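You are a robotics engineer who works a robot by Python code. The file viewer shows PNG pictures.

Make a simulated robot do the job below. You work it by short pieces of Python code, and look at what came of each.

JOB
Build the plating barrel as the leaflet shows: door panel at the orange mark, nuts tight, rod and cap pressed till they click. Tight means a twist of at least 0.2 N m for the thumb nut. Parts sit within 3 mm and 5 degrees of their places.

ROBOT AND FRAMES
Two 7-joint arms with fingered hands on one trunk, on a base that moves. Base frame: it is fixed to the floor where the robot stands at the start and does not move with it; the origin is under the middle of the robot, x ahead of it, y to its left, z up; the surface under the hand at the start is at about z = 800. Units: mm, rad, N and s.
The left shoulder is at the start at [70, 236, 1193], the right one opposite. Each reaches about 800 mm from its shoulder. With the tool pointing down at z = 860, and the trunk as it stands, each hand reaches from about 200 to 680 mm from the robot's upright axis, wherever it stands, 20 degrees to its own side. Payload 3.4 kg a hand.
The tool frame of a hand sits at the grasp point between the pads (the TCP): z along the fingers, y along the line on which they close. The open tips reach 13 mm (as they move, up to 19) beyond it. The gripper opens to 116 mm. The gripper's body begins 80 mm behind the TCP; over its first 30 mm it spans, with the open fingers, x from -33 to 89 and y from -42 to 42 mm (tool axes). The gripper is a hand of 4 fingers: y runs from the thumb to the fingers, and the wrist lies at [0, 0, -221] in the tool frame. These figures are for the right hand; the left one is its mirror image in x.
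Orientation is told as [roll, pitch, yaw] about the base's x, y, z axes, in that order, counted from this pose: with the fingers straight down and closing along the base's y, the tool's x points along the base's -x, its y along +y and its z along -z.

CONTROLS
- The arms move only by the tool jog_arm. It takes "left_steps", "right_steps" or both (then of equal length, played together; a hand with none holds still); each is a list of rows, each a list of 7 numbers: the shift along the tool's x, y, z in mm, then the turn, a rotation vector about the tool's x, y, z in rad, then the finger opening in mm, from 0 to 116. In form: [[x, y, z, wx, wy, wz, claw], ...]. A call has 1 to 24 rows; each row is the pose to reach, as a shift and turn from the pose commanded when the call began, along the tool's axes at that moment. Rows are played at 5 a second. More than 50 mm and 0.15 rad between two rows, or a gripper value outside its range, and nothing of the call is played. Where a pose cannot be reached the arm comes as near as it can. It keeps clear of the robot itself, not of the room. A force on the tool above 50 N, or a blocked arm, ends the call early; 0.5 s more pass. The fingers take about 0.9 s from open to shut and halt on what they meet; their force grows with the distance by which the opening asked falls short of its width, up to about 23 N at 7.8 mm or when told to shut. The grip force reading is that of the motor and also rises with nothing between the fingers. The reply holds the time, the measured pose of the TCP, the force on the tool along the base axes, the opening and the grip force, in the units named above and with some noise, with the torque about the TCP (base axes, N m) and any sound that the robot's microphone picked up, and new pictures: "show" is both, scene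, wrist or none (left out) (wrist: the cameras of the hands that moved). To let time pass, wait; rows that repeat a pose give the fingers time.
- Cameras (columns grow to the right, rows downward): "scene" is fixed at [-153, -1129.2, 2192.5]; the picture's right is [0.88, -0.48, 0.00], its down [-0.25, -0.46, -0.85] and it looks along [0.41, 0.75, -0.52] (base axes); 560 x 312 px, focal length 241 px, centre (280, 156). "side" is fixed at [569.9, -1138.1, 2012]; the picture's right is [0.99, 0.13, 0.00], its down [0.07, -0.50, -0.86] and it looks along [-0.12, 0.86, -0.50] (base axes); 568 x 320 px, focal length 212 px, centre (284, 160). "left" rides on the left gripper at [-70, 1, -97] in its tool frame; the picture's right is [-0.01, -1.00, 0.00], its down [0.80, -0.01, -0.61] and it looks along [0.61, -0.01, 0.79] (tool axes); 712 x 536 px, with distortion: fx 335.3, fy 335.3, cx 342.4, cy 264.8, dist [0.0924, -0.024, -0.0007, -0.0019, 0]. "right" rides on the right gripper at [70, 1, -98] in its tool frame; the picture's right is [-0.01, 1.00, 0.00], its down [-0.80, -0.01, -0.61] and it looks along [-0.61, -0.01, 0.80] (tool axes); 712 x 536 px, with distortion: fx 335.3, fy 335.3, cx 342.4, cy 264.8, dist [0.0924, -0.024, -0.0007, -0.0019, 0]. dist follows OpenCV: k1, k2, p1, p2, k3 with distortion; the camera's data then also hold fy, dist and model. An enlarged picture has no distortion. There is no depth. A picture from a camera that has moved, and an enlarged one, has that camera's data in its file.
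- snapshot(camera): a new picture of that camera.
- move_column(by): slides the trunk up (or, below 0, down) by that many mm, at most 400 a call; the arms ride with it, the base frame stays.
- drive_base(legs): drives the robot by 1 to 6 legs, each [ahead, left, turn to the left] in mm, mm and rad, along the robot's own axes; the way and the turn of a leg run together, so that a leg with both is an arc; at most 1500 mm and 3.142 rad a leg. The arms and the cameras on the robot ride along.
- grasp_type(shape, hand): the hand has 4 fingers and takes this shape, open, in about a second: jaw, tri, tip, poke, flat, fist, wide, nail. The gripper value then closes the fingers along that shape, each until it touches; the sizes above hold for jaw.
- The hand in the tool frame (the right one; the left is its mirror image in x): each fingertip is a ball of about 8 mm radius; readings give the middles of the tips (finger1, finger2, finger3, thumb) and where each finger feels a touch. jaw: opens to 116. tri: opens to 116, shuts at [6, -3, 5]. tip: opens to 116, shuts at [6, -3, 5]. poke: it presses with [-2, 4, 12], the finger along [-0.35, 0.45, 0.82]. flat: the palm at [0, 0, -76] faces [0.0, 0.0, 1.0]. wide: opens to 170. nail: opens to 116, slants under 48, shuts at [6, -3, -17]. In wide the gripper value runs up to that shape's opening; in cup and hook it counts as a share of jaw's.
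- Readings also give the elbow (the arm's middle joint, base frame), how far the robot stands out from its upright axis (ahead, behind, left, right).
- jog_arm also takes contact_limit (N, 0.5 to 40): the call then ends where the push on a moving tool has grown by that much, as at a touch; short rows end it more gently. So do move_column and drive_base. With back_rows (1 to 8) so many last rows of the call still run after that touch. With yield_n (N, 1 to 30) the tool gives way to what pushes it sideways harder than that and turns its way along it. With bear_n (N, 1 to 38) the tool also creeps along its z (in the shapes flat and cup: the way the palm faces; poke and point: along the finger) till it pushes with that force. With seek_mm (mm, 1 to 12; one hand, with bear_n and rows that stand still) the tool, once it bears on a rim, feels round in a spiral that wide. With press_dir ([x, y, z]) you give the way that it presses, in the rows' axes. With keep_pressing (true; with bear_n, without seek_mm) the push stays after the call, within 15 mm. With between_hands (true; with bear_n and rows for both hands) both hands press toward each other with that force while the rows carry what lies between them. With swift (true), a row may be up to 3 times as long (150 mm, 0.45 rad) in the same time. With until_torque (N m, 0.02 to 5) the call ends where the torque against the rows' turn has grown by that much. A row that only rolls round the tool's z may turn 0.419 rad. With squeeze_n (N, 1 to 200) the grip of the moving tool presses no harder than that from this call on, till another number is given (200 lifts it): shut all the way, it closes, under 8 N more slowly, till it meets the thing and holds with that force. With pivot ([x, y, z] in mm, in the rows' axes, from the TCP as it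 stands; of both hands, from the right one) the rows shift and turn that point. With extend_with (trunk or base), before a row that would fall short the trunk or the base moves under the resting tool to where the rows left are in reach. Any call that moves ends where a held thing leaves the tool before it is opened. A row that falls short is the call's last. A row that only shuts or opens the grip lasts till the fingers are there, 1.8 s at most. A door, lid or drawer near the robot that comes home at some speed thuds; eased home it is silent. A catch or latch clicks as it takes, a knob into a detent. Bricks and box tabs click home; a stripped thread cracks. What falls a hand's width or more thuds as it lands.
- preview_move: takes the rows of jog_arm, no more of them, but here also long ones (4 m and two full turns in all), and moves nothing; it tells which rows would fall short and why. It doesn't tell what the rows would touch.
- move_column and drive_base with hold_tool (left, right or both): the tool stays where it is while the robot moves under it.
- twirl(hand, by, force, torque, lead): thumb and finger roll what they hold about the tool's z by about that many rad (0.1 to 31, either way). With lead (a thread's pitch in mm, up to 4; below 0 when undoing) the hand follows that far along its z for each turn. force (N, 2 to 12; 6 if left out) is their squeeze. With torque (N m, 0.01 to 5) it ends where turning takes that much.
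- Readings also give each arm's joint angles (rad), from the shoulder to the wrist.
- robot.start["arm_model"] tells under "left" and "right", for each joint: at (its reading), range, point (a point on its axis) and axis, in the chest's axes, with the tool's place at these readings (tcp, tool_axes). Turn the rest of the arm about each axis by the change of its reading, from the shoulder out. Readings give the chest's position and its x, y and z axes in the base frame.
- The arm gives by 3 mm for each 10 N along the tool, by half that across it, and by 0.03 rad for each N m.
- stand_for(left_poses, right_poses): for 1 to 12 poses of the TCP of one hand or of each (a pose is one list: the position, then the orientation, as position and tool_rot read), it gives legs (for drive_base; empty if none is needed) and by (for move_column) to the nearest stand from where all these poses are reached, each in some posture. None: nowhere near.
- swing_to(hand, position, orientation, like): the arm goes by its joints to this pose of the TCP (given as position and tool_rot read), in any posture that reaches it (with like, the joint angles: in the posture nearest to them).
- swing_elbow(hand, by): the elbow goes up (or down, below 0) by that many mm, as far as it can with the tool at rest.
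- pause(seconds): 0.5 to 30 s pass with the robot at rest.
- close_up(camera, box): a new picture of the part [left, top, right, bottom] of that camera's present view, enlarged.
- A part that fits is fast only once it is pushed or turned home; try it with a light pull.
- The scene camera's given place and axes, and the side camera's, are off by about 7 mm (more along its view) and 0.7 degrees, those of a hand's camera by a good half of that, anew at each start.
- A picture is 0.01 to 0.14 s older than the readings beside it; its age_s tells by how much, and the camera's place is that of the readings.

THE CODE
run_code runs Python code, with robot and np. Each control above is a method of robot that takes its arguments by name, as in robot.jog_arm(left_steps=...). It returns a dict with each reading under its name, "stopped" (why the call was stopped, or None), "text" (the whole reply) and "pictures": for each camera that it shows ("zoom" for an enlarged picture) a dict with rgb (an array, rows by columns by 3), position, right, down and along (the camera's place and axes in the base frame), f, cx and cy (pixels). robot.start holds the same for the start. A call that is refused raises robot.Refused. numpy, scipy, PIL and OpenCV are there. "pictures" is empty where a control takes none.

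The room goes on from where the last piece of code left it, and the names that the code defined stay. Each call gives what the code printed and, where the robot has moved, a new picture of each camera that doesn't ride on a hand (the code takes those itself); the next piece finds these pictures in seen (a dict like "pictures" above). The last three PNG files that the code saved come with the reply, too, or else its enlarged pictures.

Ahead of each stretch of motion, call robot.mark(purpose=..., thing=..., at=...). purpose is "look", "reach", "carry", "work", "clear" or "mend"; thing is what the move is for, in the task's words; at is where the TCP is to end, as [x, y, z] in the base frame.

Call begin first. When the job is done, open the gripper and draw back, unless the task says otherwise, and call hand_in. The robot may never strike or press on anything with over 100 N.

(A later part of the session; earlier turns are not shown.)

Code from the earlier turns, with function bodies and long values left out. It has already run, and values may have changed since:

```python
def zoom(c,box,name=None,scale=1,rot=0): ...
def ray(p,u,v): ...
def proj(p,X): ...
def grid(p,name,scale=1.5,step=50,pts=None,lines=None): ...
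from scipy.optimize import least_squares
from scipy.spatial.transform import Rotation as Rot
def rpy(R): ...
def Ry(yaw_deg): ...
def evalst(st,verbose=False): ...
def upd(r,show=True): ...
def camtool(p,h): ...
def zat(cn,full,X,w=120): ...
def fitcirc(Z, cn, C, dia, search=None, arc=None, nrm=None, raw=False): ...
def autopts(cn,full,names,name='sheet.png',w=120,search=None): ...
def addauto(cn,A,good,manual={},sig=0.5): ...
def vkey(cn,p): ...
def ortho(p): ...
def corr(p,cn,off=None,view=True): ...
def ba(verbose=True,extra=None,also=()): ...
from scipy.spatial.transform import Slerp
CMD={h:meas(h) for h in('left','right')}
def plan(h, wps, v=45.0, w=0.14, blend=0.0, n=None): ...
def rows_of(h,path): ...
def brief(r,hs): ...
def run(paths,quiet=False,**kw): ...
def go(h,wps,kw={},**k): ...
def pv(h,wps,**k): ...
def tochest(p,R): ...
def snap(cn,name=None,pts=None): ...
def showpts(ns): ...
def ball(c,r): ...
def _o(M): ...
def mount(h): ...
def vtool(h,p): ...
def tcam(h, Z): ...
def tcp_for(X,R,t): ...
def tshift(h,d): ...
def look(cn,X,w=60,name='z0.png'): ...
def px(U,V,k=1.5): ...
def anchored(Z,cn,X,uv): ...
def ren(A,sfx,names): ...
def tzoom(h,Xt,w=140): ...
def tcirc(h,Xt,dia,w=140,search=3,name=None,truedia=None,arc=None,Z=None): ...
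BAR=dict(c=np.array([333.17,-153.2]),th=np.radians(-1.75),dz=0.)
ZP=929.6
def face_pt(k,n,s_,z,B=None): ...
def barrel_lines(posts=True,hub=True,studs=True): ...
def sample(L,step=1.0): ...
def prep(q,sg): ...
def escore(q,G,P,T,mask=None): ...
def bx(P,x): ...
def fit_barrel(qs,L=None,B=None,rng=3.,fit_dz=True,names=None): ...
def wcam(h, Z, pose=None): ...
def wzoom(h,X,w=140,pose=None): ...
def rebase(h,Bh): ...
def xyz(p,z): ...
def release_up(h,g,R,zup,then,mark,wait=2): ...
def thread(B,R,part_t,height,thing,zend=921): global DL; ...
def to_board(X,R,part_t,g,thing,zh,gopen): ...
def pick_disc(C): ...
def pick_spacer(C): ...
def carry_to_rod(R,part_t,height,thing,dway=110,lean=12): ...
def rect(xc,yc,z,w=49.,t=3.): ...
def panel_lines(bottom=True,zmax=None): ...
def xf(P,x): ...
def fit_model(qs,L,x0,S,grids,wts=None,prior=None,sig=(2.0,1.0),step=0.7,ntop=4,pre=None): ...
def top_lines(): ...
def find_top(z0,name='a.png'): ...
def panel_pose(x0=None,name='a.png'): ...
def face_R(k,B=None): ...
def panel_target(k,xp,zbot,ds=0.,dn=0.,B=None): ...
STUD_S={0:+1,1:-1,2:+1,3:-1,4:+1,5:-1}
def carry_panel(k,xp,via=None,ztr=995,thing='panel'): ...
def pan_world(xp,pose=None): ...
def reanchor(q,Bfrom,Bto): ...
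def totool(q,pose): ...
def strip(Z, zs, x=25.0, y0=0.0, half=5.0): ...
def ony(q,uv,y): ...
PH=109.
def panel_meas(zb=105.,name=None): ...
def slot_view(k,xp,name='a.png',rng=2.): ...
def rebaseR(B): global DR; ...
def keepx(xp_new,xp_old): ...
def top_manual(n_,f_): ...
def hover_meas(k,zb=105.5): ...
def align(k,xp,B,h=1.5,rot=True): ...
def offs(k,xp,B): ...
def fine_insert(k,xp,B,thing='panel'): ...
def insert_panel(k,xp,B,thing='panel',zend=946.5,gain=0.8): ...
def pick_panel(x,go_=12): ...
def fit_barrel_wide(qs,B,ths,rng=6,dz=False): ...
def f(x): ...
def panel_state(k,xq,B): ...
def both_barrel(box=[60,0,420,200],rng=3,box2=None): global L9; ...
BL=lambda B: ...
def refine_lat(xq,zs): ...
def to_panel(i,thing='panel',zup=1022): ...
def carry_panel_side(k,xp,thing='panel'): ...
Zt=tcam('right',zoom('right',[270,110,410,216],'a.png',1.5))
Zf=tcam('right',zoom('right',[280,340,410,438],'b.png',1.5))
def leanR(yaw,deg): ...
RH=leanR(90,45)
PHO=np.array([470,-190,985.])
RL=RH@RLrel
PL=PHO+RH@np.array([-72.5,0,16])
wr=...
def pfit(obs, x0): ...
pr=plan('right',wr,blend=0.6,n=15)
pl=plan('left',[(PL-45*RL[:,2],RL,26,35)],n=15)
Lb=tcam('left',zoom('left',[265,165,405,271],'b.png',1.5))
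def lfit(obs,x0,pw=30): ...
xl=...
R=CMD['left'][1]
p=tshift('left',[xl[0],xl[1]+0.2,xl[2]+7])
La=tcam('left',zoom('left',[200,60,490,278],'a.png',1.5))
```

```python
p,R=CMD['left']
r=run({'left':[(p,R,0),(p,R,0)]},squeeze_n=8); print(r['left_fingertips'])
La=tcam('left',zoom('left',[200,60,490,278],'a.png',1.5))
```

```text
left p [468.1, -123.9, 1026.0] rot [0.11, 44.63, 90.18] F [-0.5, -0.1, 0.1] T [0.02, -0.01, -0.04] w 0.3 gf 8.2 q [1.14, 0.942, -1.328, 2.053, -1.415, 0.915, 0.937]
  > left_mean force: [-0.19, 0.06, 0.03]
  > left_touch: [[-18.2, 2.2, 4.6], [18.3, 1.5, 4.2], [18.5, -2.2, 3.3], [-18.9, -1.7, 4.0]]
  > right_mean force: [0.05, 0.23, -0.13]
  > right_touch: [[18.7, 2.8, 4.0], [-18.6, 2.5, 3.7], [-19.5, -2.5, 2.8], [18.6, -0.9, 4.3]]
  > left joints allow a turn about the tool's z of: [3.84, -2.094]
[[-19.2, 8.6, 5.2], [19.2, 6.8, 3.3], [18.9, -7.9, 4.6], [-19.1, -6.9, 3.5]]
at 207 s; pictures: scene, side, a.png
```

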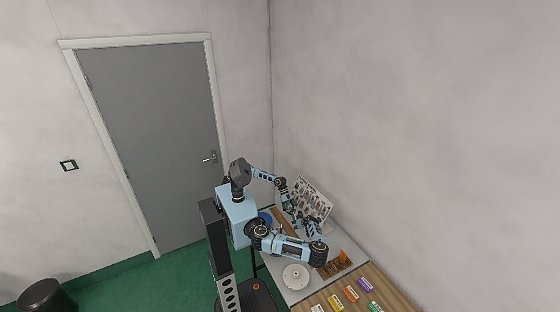

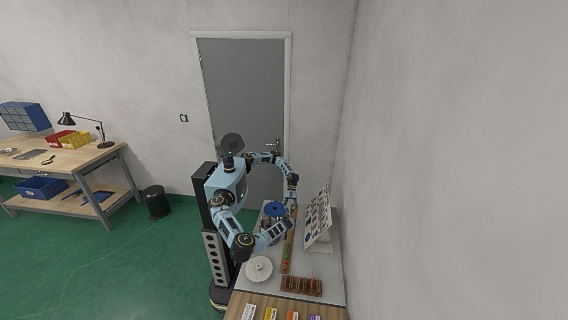

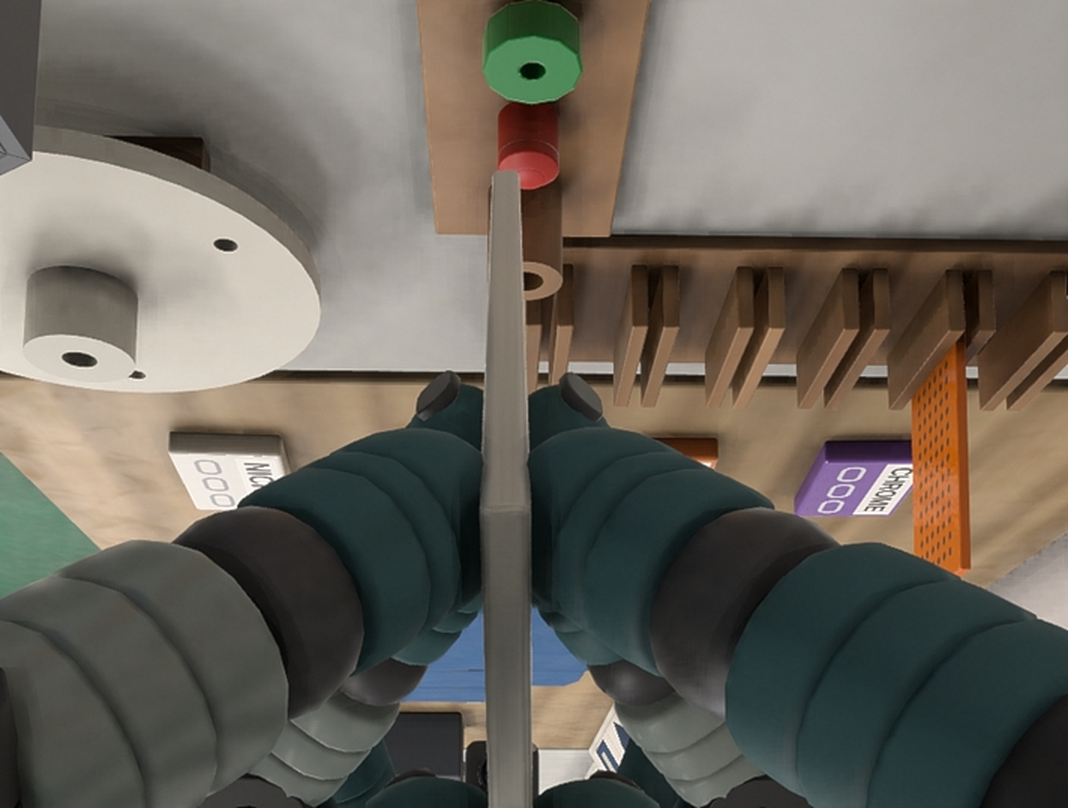

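```python
def leanT(yaw,deg): return Ry(yaw)@Rot.from_euler('y',-deg,degrees=True).as_matrix()
print(np.round(leanT(90,45)-RH,3))
p,R=CMD['right']; RO=leanT(116,22); PO=np.array([485,-340,1005.])
robot.mark(purpose='clear',thing='fallen white panel',at=PO.tolist())
r=run({'right':[(p,R,24)]},quiet=True)
r=go('right',[(p-35*R[:,2],R,34,20),(PO,RO,64,40)],blend=0.5)
La=tcam('left',zoom('left',[265,85,405,191],'a.png',1.5)); Lb=tcam('left',zoom('left',[265,190,405,296],'b.png',1.5)); Lc=tcam('left',zoom('left',[265,260,405,366],'c.png',1.5))
```

```text
[[ 0.  0.  0.]
 [ 0.  0.  0.]
 [ 0. -0.  0.]]
right p [484.7, -340.2, 1005.2] rot [-0.52, -22.12, 115.91] F [-0.7, 0.8, 0.1] T [-0.01, 0.02, 0.04] w 62.9 gf 0.0 q [1.752, 1.023, -1.92, 1.855, -1.155, 1.23, 0.257]
  > left_touch: [[-19.3, 1.7, 4.4], [18.5, 2.0, 4.0], [19.1, -1.7, 3.6], [-18.9, -2.2, 3.6]]
  > right joints allow a turn about the tool's z of: [2.967, -3.316]
at 210 s; pictures: scene, side, a.png, b.png, c.png
```

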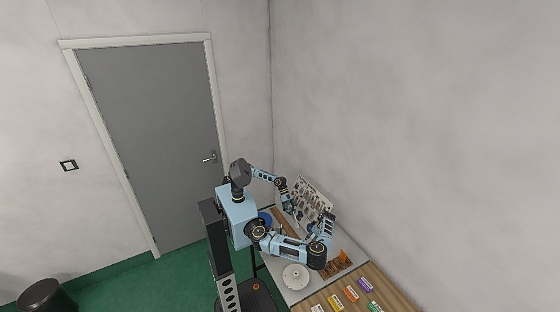

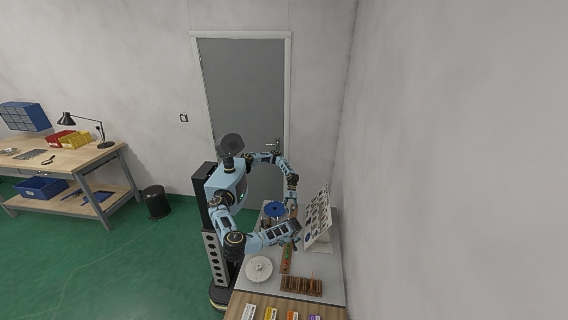

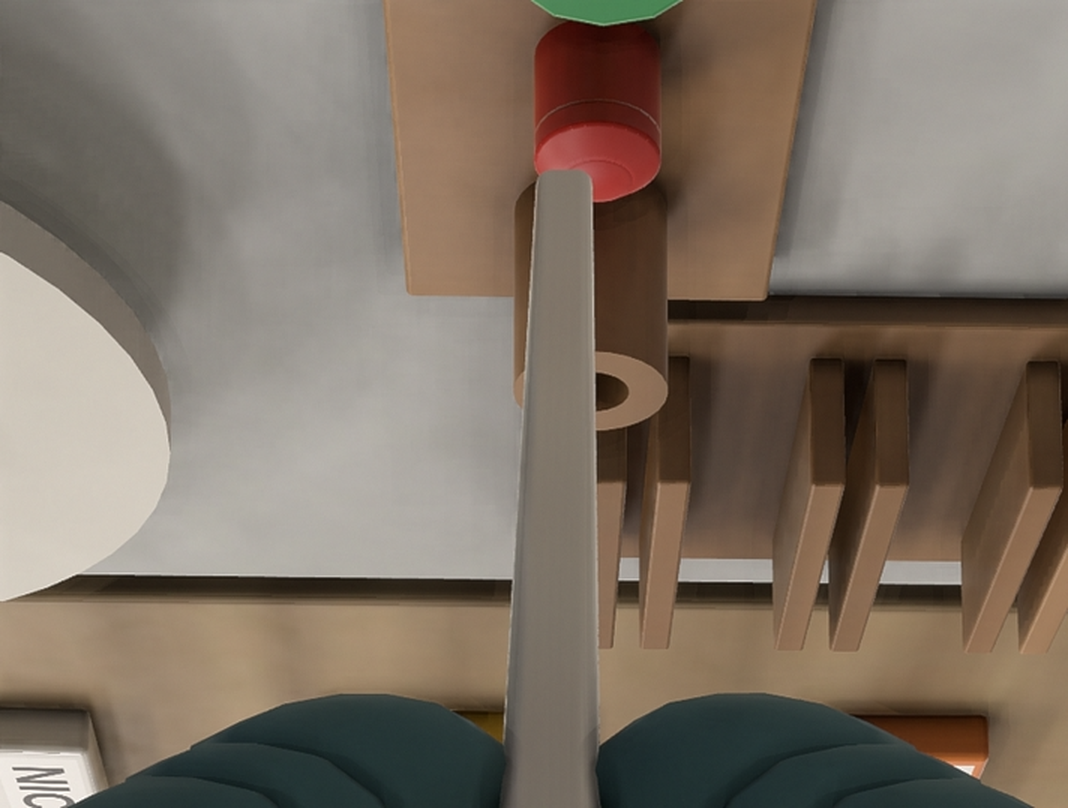

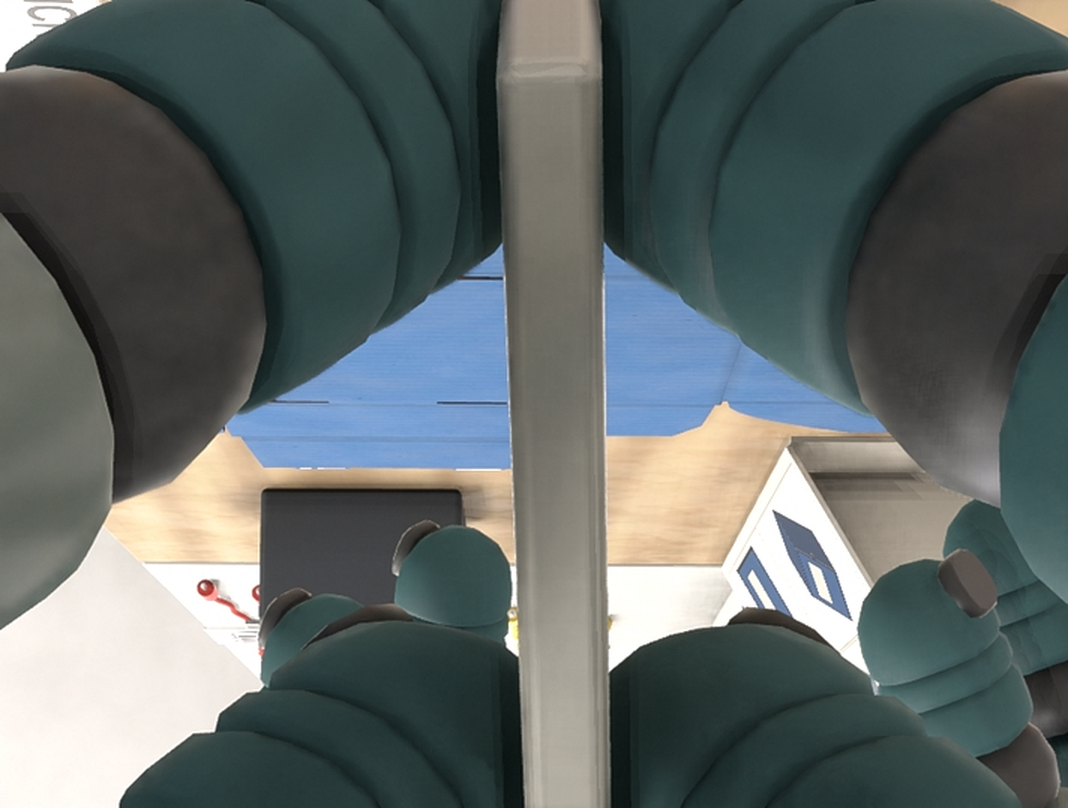

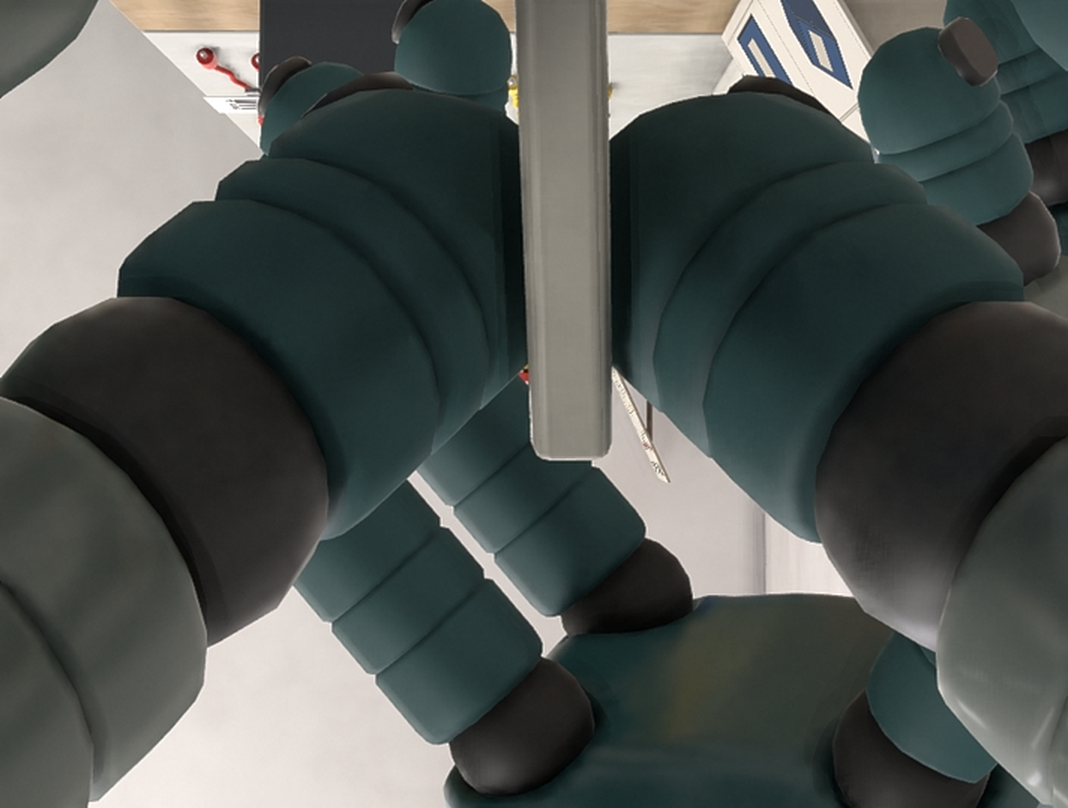

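```python
xl=lfit([(Lb,px(550,72),(-24.6,0,0.3)),(La,px(564,170),(-24.7,0,108.7)),(Lc,px(572,460),(24.7,0,0.3))],[0,0,-7,0,0,0],pw=300)
# right camera's view of the barrel and the panel, as a cross-check
ZR=wcam('right',zoom('right',[200,130,500,356]))
Bo=fit_barrel([ZR],L=BL(BAR),rng=5)
grid(ZR,'a.png',1.5,0,lines=[bx(l,[*Bo['c'],Bo['th'],Bo['dz']]) for l in BL(Bo)])
t,Rt=panel_target(5,xl,938,-3*STUD_S[5]); print(t,np.degrees(rpy(Rt)))
```

```text
[-0.98 -0.16 -7.65] [ 0.37  0.01 -1.37] [ 0.   0.   0.  -0.  -0.  -0.   0.1]
barrel c [ 327.87 -163.73] th 2.25 dz 0.00 score -0 (off: 0)
[ 363.81 -203.97 1039.36] [ 0.37 -0.01 30.88]
at 210 s; pictures: a.png
```

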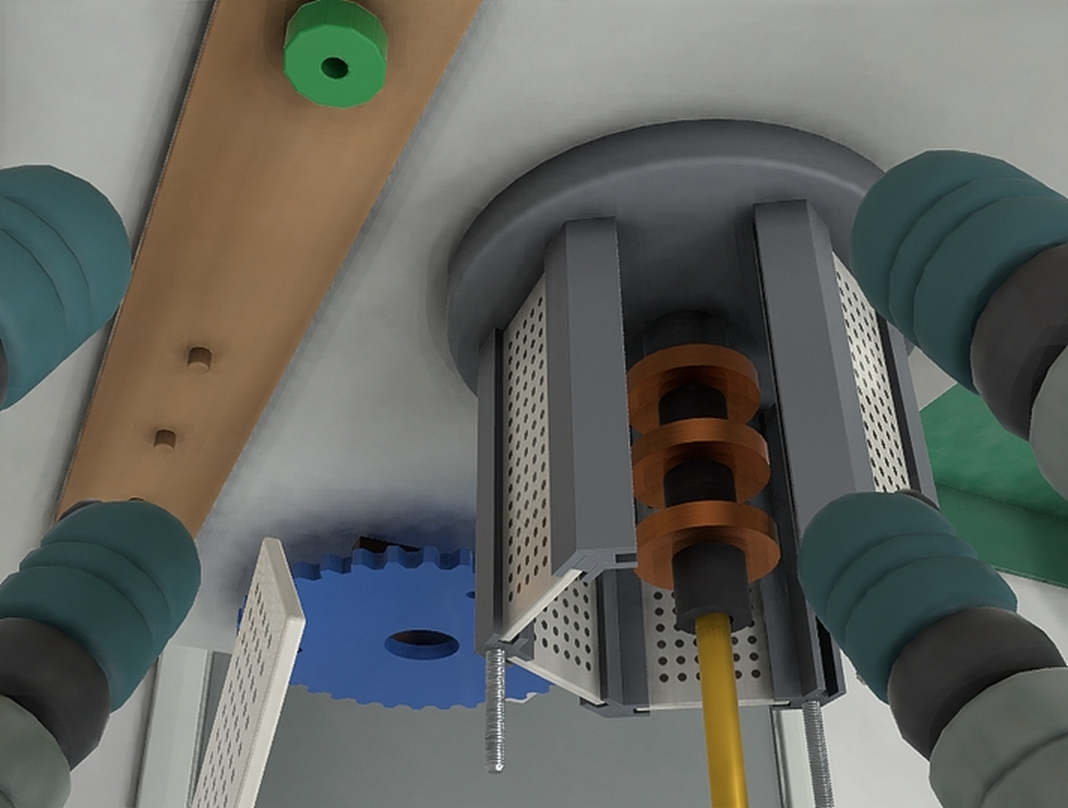

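```python
Bo=fit_barrel([ZR],L=barrel_lines(hub=False),rng=5)
t,Rt=panel_target(5,xl,937.5,3.0)
a=BAR['th']+np.radians(300); nn=np.array([np.cos(a),np.sin(a),0]); ss=np.array([-np.sin(a),np.cos(a),0])
p,R=CMD['left']; sl=Slerp([0,1],Rot.from_matrix([R,Rt]))
robot.mark(purpose='carry',thing='white panel',at=t.tolist())
r=go('left',[(t+62*ss+14*nn+[0,0,9],sl(.75).as_matrix(),0,30),(t+18*ss+4*nn+[0,0,3],Rt,0,22),(t,Rt,0,9)],blend=0.5)
ZA=wcam('left',zoom('left',[190,0,490,226])); ZB=wcam('left',zoom('left',[270,40,410,146])); L=barrel_lines(hub=False)
Bl=fit_barrel([ZA,ZB],L=L,rng=6)
grid(ZA,'a.png',1.5,0,lines=BL(Bl)); grid(ZB,'b.png',1.5,0,lines=BL(Bl),pts=pan_world(xl,CMD['left'])[4])
ZR=wcam('right',zoom('right',[300,250,500,400],'c.png',1.5))
```

```text
barrel c [ 332.72 -162.25] th 2.66 dz -1.61 score 1446 (off: 997)
left p [366.0, -203.6, 1038.3] rot [0.46, 0.0, 31.0] F [0.0, -0.4, -0.2] T [0.01, 0.0, 0.04] w 0.1 gf 7.9 q [1.576, 0.171, -1.557, 1.962, -1.557, 1.59, 0.763]
  > left_touch: [[-19.3, 1.6, 4.3], [17.8, 1.8, 4.1], [18.6, -1.8, 4.3], [-18.8, -2.3, 5.6]]
  > left joints allow a turn about the tool's z of: [3.665, -2.269]
barrel c [ 333.27 -159.34] th 2.26 dz 0.32 score 1076 (off: 387)
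at 213 s; pictures: scene, side, a.png, b.png, c.png
```

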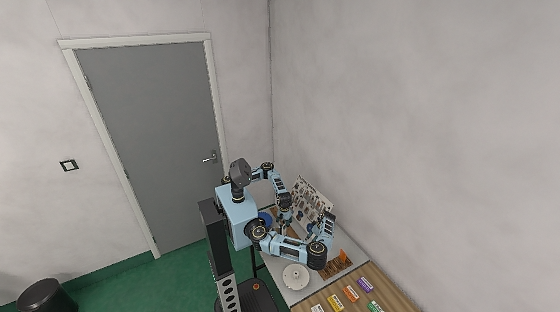

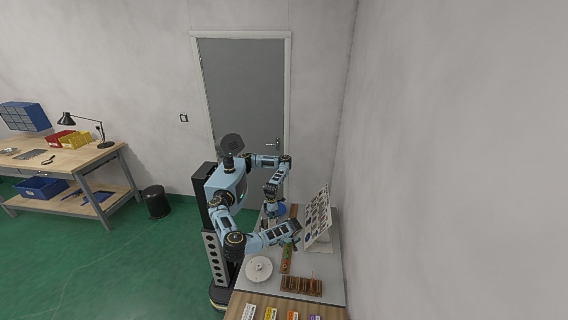

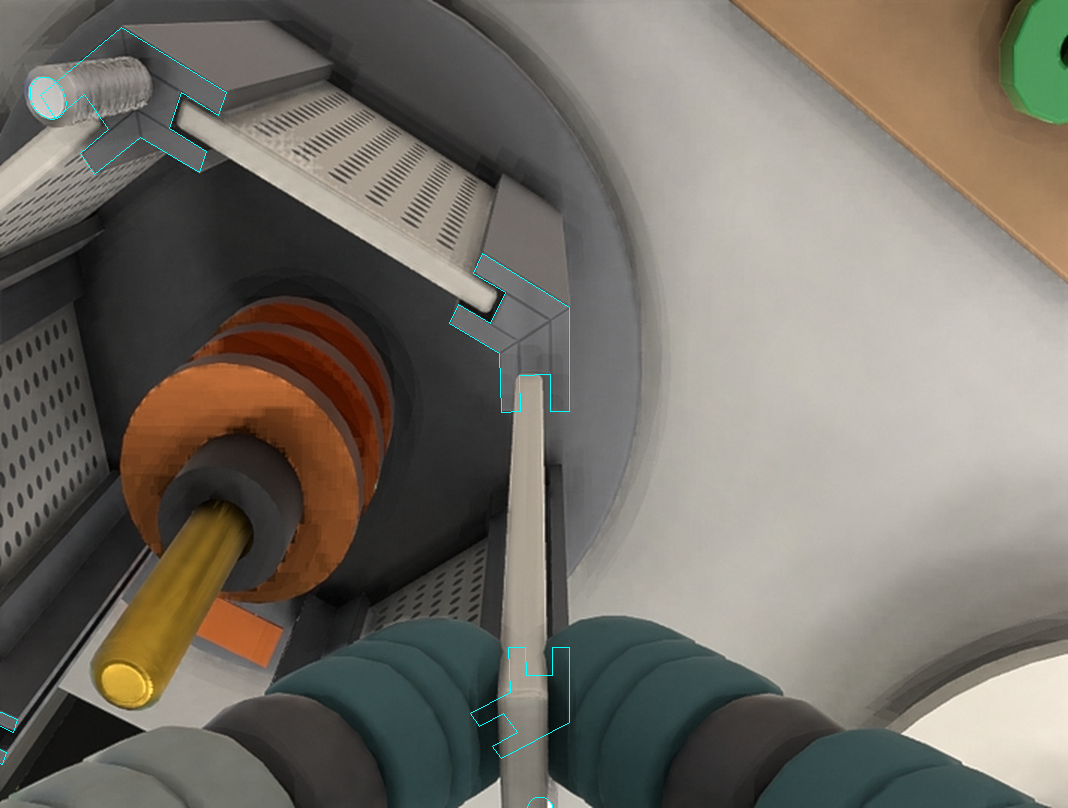

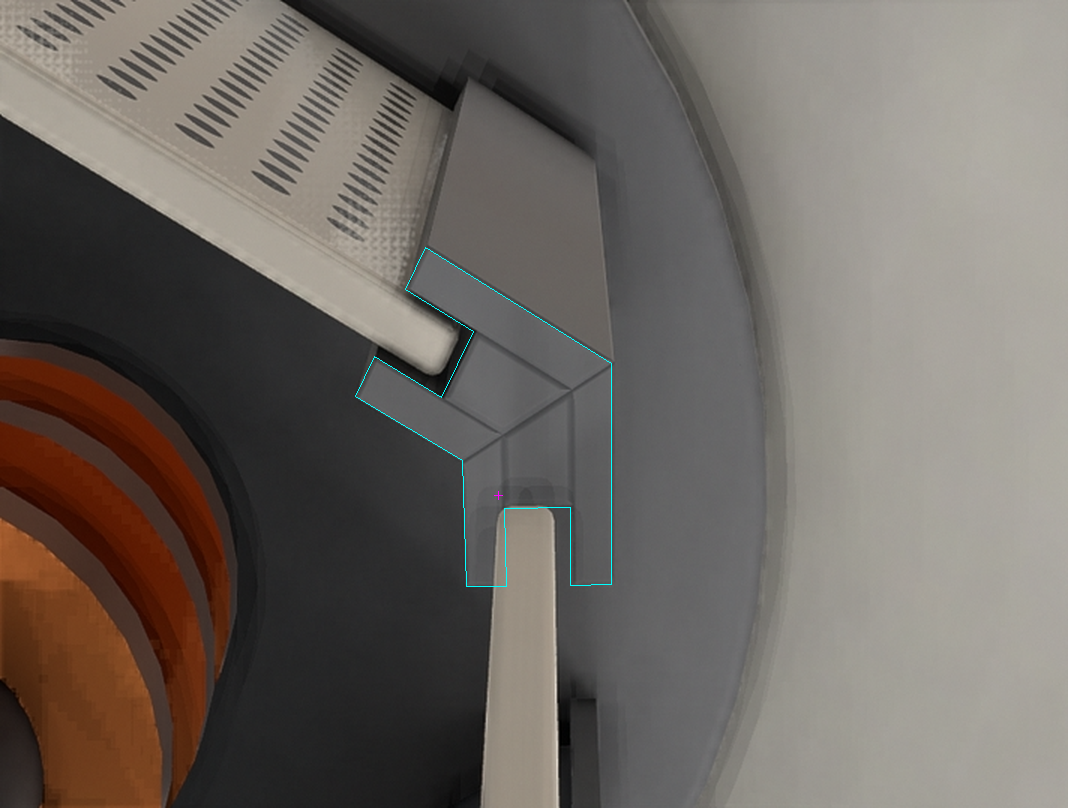

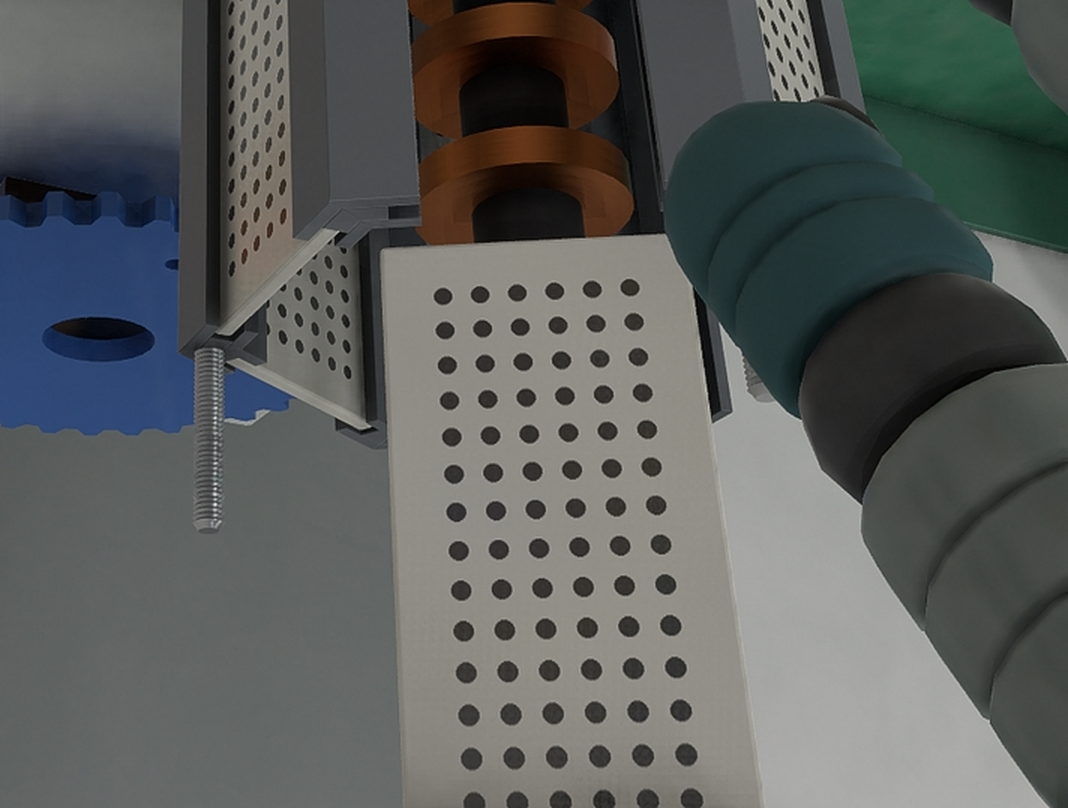

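```python
La=tcam('left',zoom('left',[270,40,410,146])); Lb=tcam('left',zoom('left',[265,190,405,296],'a.png',1.5)); Lc=tcam('left',zoom('left',[265,260,405,366],'b.png',1.5))
xl2=lfit([(Lb,px(550,72),(-24.6,0,0.3)),(La,px(526,507),(-24.7,0,108.7)),(Lc,px(572,460),(24.7,0,0.3))],xl,pw=300)
def offsh(h,k,xp,B):
    x,R=CMD[h]; bot=x+R@xf(np.array([[0,0,PH]]),xp)[0]; a=B['th']+np.radians(60*k); d=bot[:2]-B['c']
    Rp=R@Rot.from_rotvec(xp[3:]).as_matrix(); e=Rot.from_matrix(face_R(k,B).T@Rp).as_rotvec()
    o=np.array([d@[np.cos(a),np.sin(a)]-55,d@[-np.sin(a),np.cos(a)],bot[2]-ZP-B['dz']]); print('n,s,above',o,'tilt',np.degrees(e)); return o
offsh('left',5,xl2,Bl)
def onface(q,uv,k,n,B):
    a=B['th']+np.radians(60*k); nn=np.array([np.cos(a),np.sin(a),0]); ss=np.array([-np.sin(a),np.cos(a),0]); c=np.r_[B['c'],B['dz']]
    o,d=ray(q,*uv); X=o+d*((n-(o-c)@nn)/(d@nn)); return np.array([(X-c)@ss,X[2]-B['dz']])
ZR2=wcam('right',zoom('right',[260,180,510,368])); Bo=fit_barrel([ZR2,ZR],L=barrel_lines(hub=False),B=Bo,rng=2)
for UV in [(381,251),(402,807),(762,807),(700,330),(443,296),(630,288),(474,801),(692,798)]: print(UV,onface(ZR,px(*UV),5,56.2,Bo))
print('slot end',onface(ZR,px(388,207),5,57.4,Bo))
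grid(ZR,'c.png',1.5,0,lines=BL(Bo))
```

```text
[-0.8  -0.16 -7.37] [ 0.38  0.21 -1.37] [ 0.   0.2  0.  -0.2 -0.  -0.1  1.1]
n,s,above [-0.73  2.42  7.31] tilt [0.01 0.19 0.  ]
barrel c [ 333.13 -161.53] th 2.65 dz 0.59 score 2278 (off: 1434)
(381, 251) [ 26.94 937.3 ]
(402, 807) [  28.47 1024.09]
(762, 807) [ -20.93 1025.56]
(700, 330) [-22.51 954.65]
(443, 296) [ 17.32 946.1 ]
(630, 288) [-12.58 946.71]
(474, 801) [  18.34 1023.6 ]
(692, 798) [ -11.67 1024.11]
slot end [ 25.32 929.84]
at 213 s; pictures: a.png, b.png, c.png
```

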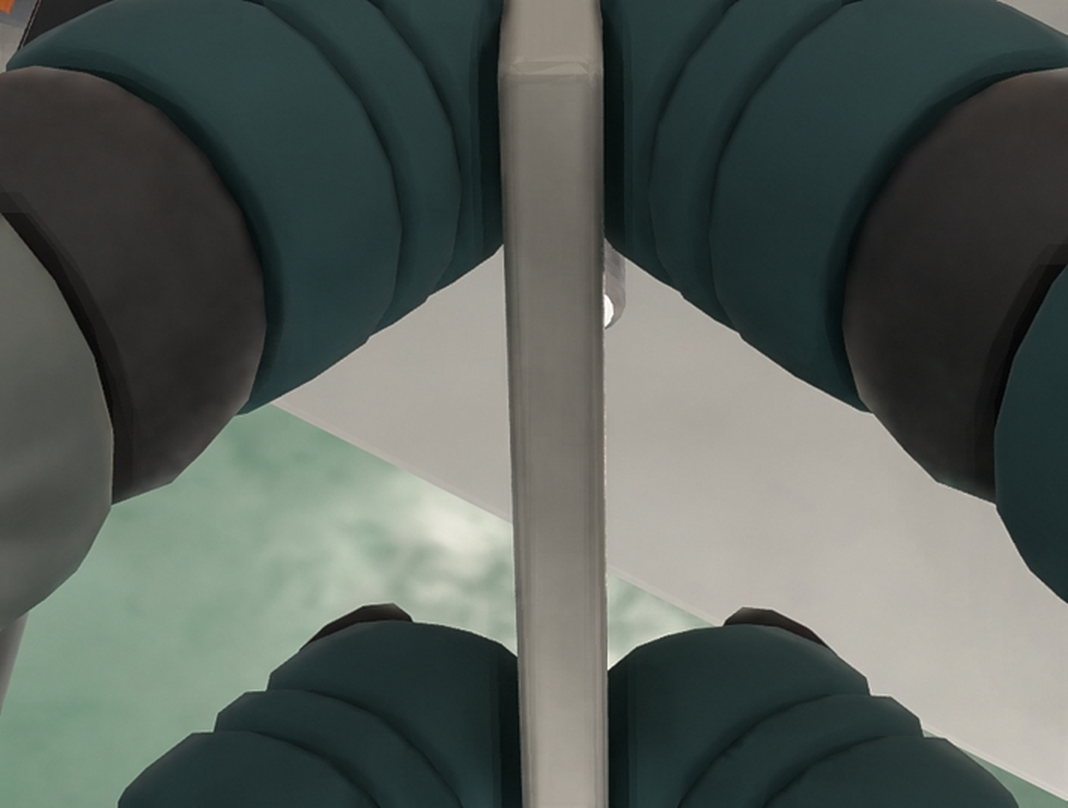

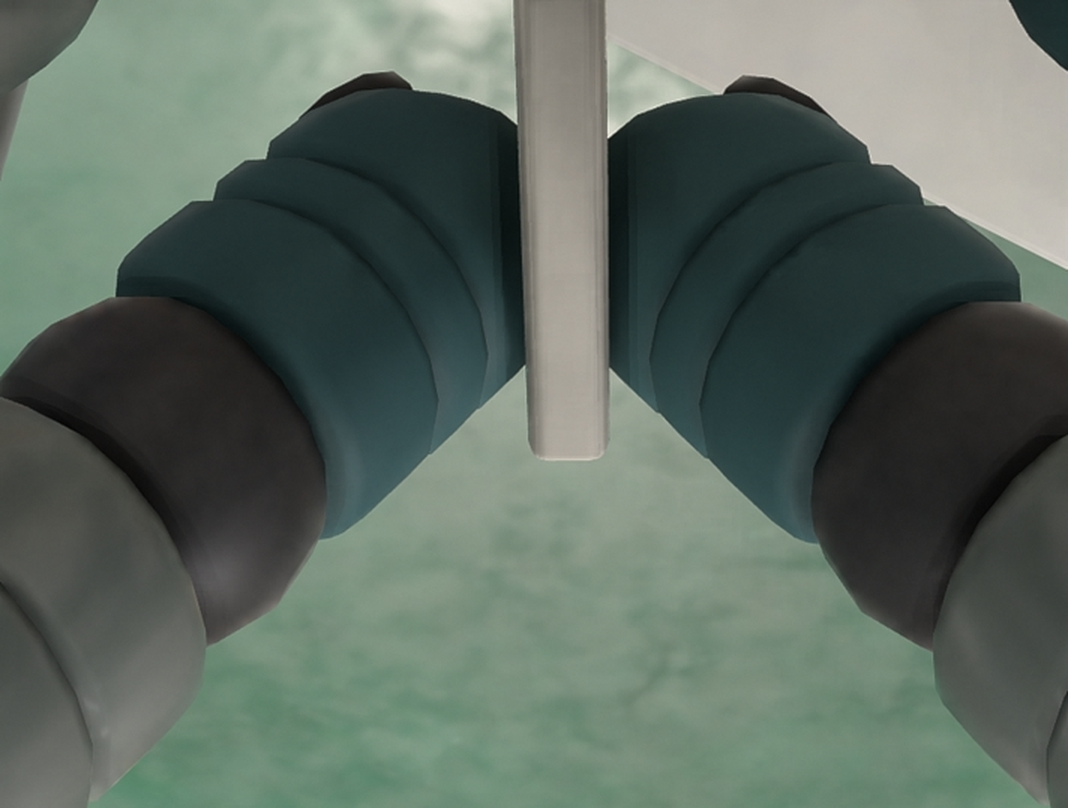

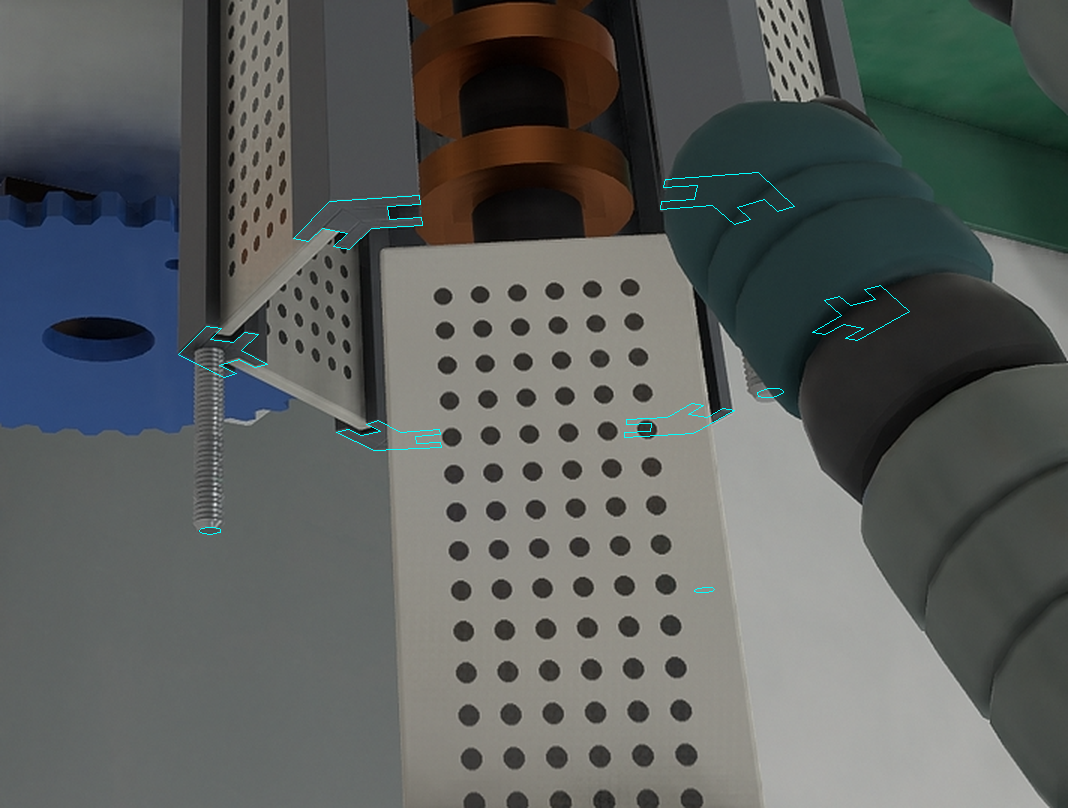

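```python
print('post edge',onface(ZR,px(413,2),5,60.4,Bo),onface(ZR,px(419,195),5,60.4,Bo))
def lfit2(obs,x0,pitch):
    def res(x):
        xp=np.array([x[0],x[1],x[2],x[3],pitch,x[4]]); out=[]
        for i,(q,uv,P,w_) in enumerate(obs): out+=list((proj(q,xf(np.array([P],float),xp))[0]-uv)*[1,w_])
        return out
    s=least_squares(res,x0[[0,1,2,3,5]]); x=np.r_[s.x[:4],pitch,s.x[4]]; print(np.round(x[:3],2),np.round(np.degrees(x[3:]),2),np.round(s.fun,1)); return x
xl3=lfit2([(Lb,px(550,72),(-24.6,0,0.3),0.1),(La,px(526,507),(-24.7,0,108.7),1),(Lc,px(569,460),(24.7,0,0.3),0.3)],xl2,np.radians(0.7))
offsh('left',5,xl3,Bl)
```

```text
post edge [ 18.67 891.21] [ 20.01 929.55]
[-1.84 -0.08 -8.23] [ 0.37  0.7  -1.19] [-0.  -1.2 -0.   0.1  0.   0.2]
n,s,above [-0.8   2.53  8.17] tilt [-0.01  0.69  0.18]
at 213 s; pictures: none, as the robot has not moved
```

```python
V=[np.array([face_pt(5,n,s_,z,Bo) for z in (821,ZP)]) for n,s_ in [(60.4,20),(60.4,-20),(60.4,34.87),(49.6,20),(60.4,-34.87)]]
grid(ZR2,'a.png',1.5,0,lines=V); grid(ZR2,'b.png',1.5,0)
```

```text
at 213 s; pictures: a.png, b.png
```

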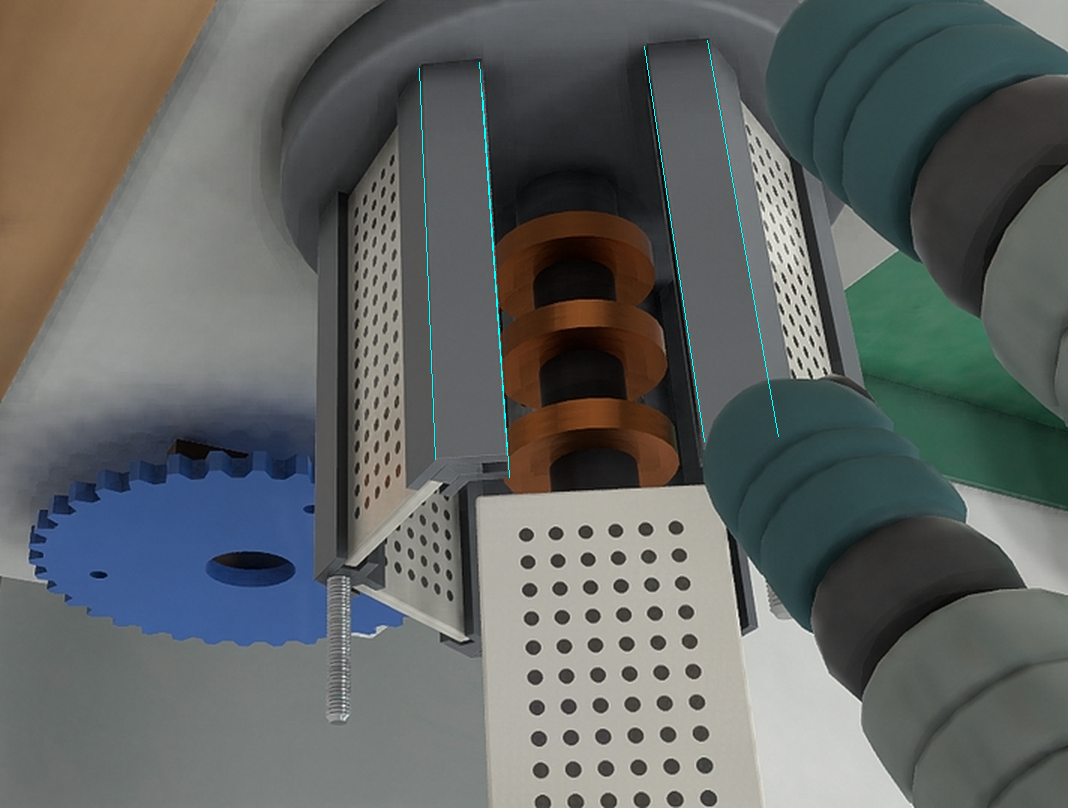

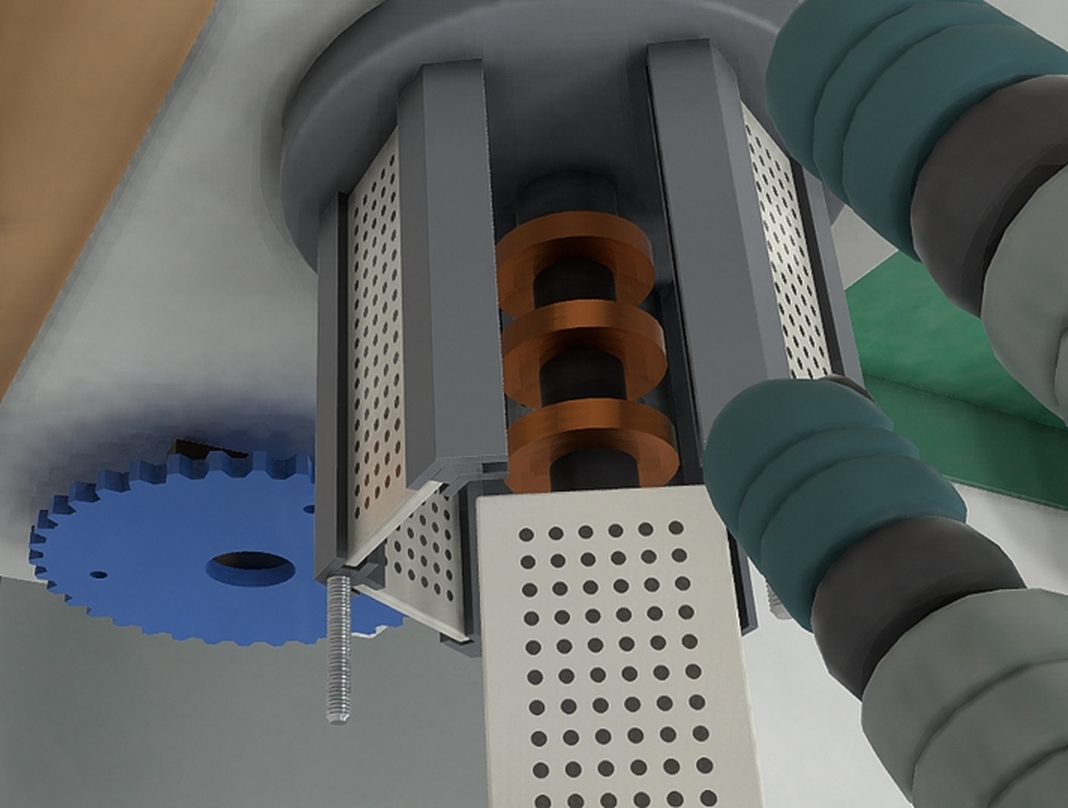

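```python
xl3=lfit2([(Lb,px(550,72),(-24.6,0,0.3),0.1),(La,px(526,507),(-24.7,0,108.7),1),(Lc,px(569,460),(24.7,0,0.3),0.3)],xl2,np.radians(0.45))
t,Rt=panel_target(5,xl3,ZP+1.8,0,0,Bl); c0=CMD['left'][0]
r=run({'left':[(xyz(t,(t[2]+c0[2])/2+1),Rt,0),(t,Rt,0)]})
def lslot(B,xp):
    ZA=wcam('left',zoom('left',[190,0,490,226])); ZB=wcam('left',zoom('left',[290,60,390,135])); 
    B=fit_barrel([ZA,ZB],L=barrel_lines(hub=False),B=B,rng=1.5); grid(ZB,'a.png',1.5,0,lines=BL(B)); offsh('left',5,xp,B); return B
Bl=lslot(Bl,xl3)
ZR=wcam('right',zoom('right',[350,260,450,335],'b.png',1.5))
```

```text
[-1.3  -0.08 -7.79] [ 0.37  0.45 -1.2 ] [-0.  -0.5 -0.   0.1  0.   0.1]
left p [363.4, -206.2, 1032.6] rot [0.57, -0.52, 31.34] F [0.2, -0.7, 0.1] T [-0.02, 0.0, 0.0] w 0.1 gf 8.0 q [1.571, 0.159, -1.571, 1.963, -1.573, 1.583, 0.782]
  > left_touch: [[-18.9, 2.2, 5.2], [18.3, 1.6, 4.4], [19.3, -2.9, 3.1], [-19.3, -2.1, 4.4]]
  > left joints allow a turn about the tool's z of: [3.665, -2.094]
barrel c [ 333.4 -159.7] th 1.97 dz 0.57 score 959 (off: 355)
n,s,above [-0.37  0.37  1.55] tilt [-0.    0.   -0.29]
at 215 s; pictures: scene, side, a.png, b.png
```

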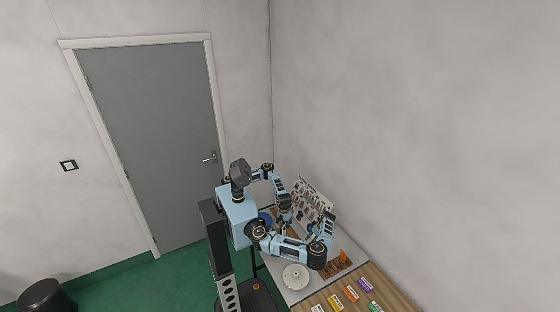

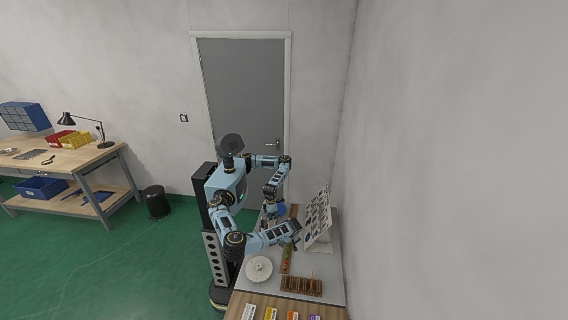

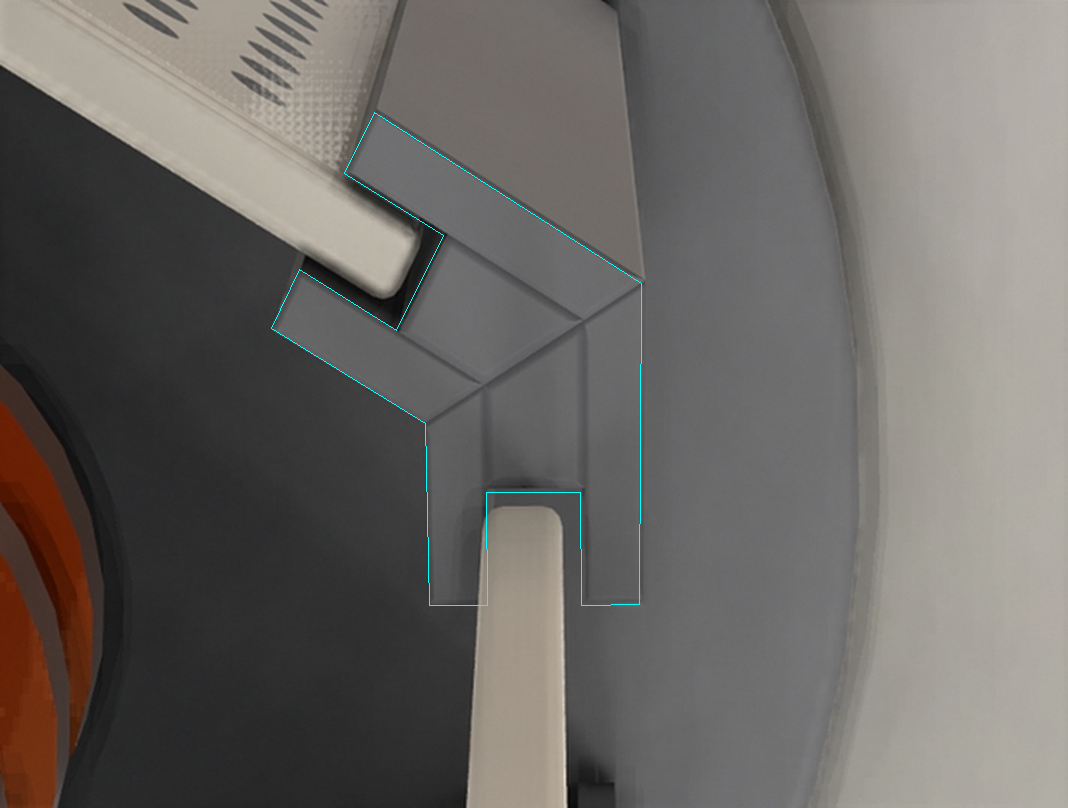

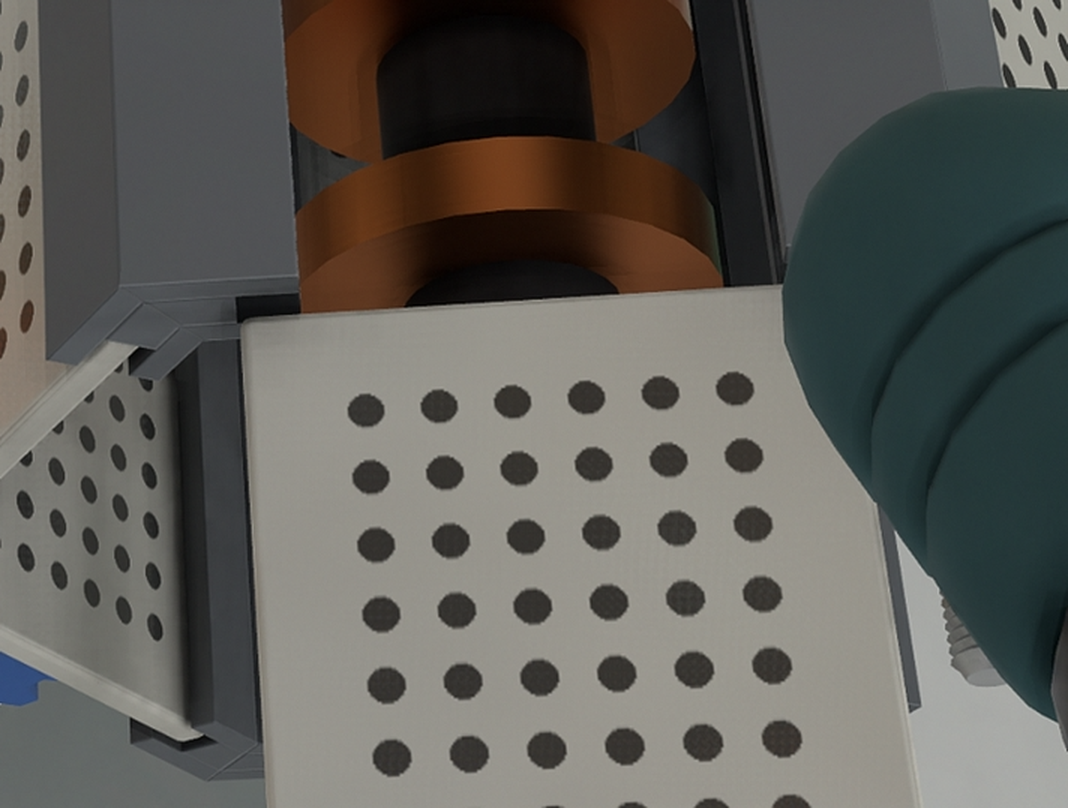

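```python
a=Bl['th']+np.radians(300); nn=np.array([np.cos(a),np.sin(a),0]); ss=np.array([-np.sin(a),np.cos(a),0])
p,Rt=CMD['left']; t=p+0.42*nn-0.2*ss+[0,0,-1.5]; zend=946.5
robot.mark(purpose='carry',thing='white panel',at=xyz(t,zend).tolist())
zs=[t[2]+0.7,t[2]-1.5,t[2]-4,t[2]-8]+list(np.linspace(t[2]-8,zend+4,6)[1:])+[zend]
r=run({'left':[(xyz(t,z),Rt,0) for z in zs]},contact_limit=4)
snap('left','a.png'); ZR=wcam('right',zoom('right',[260,180,510,368],'b.png',1.5))
```

```text
left p [364.6, -204.2, 945.3] rot [0.57, -0.52, 31.28] F [-0.9, -0.8, 0.8] T [-0.03, 0.02, 0.0] w 0.1 gf 8.0 q [1.443, 0.147, -1.745, 1.916, -1.759, 1.445, 0.771]
  > left_touch: [[-18.3, 1.9, 4.5], [18.0, 1.7, 3.8], [18.5, -1.5, 3.3], [-19.1, -2.0, 5.0]]
  > left joints allow a turn about the tool's z of: [3.665, -2.269]
at 220 s; pictures: scene, side, a.png, b.png
```

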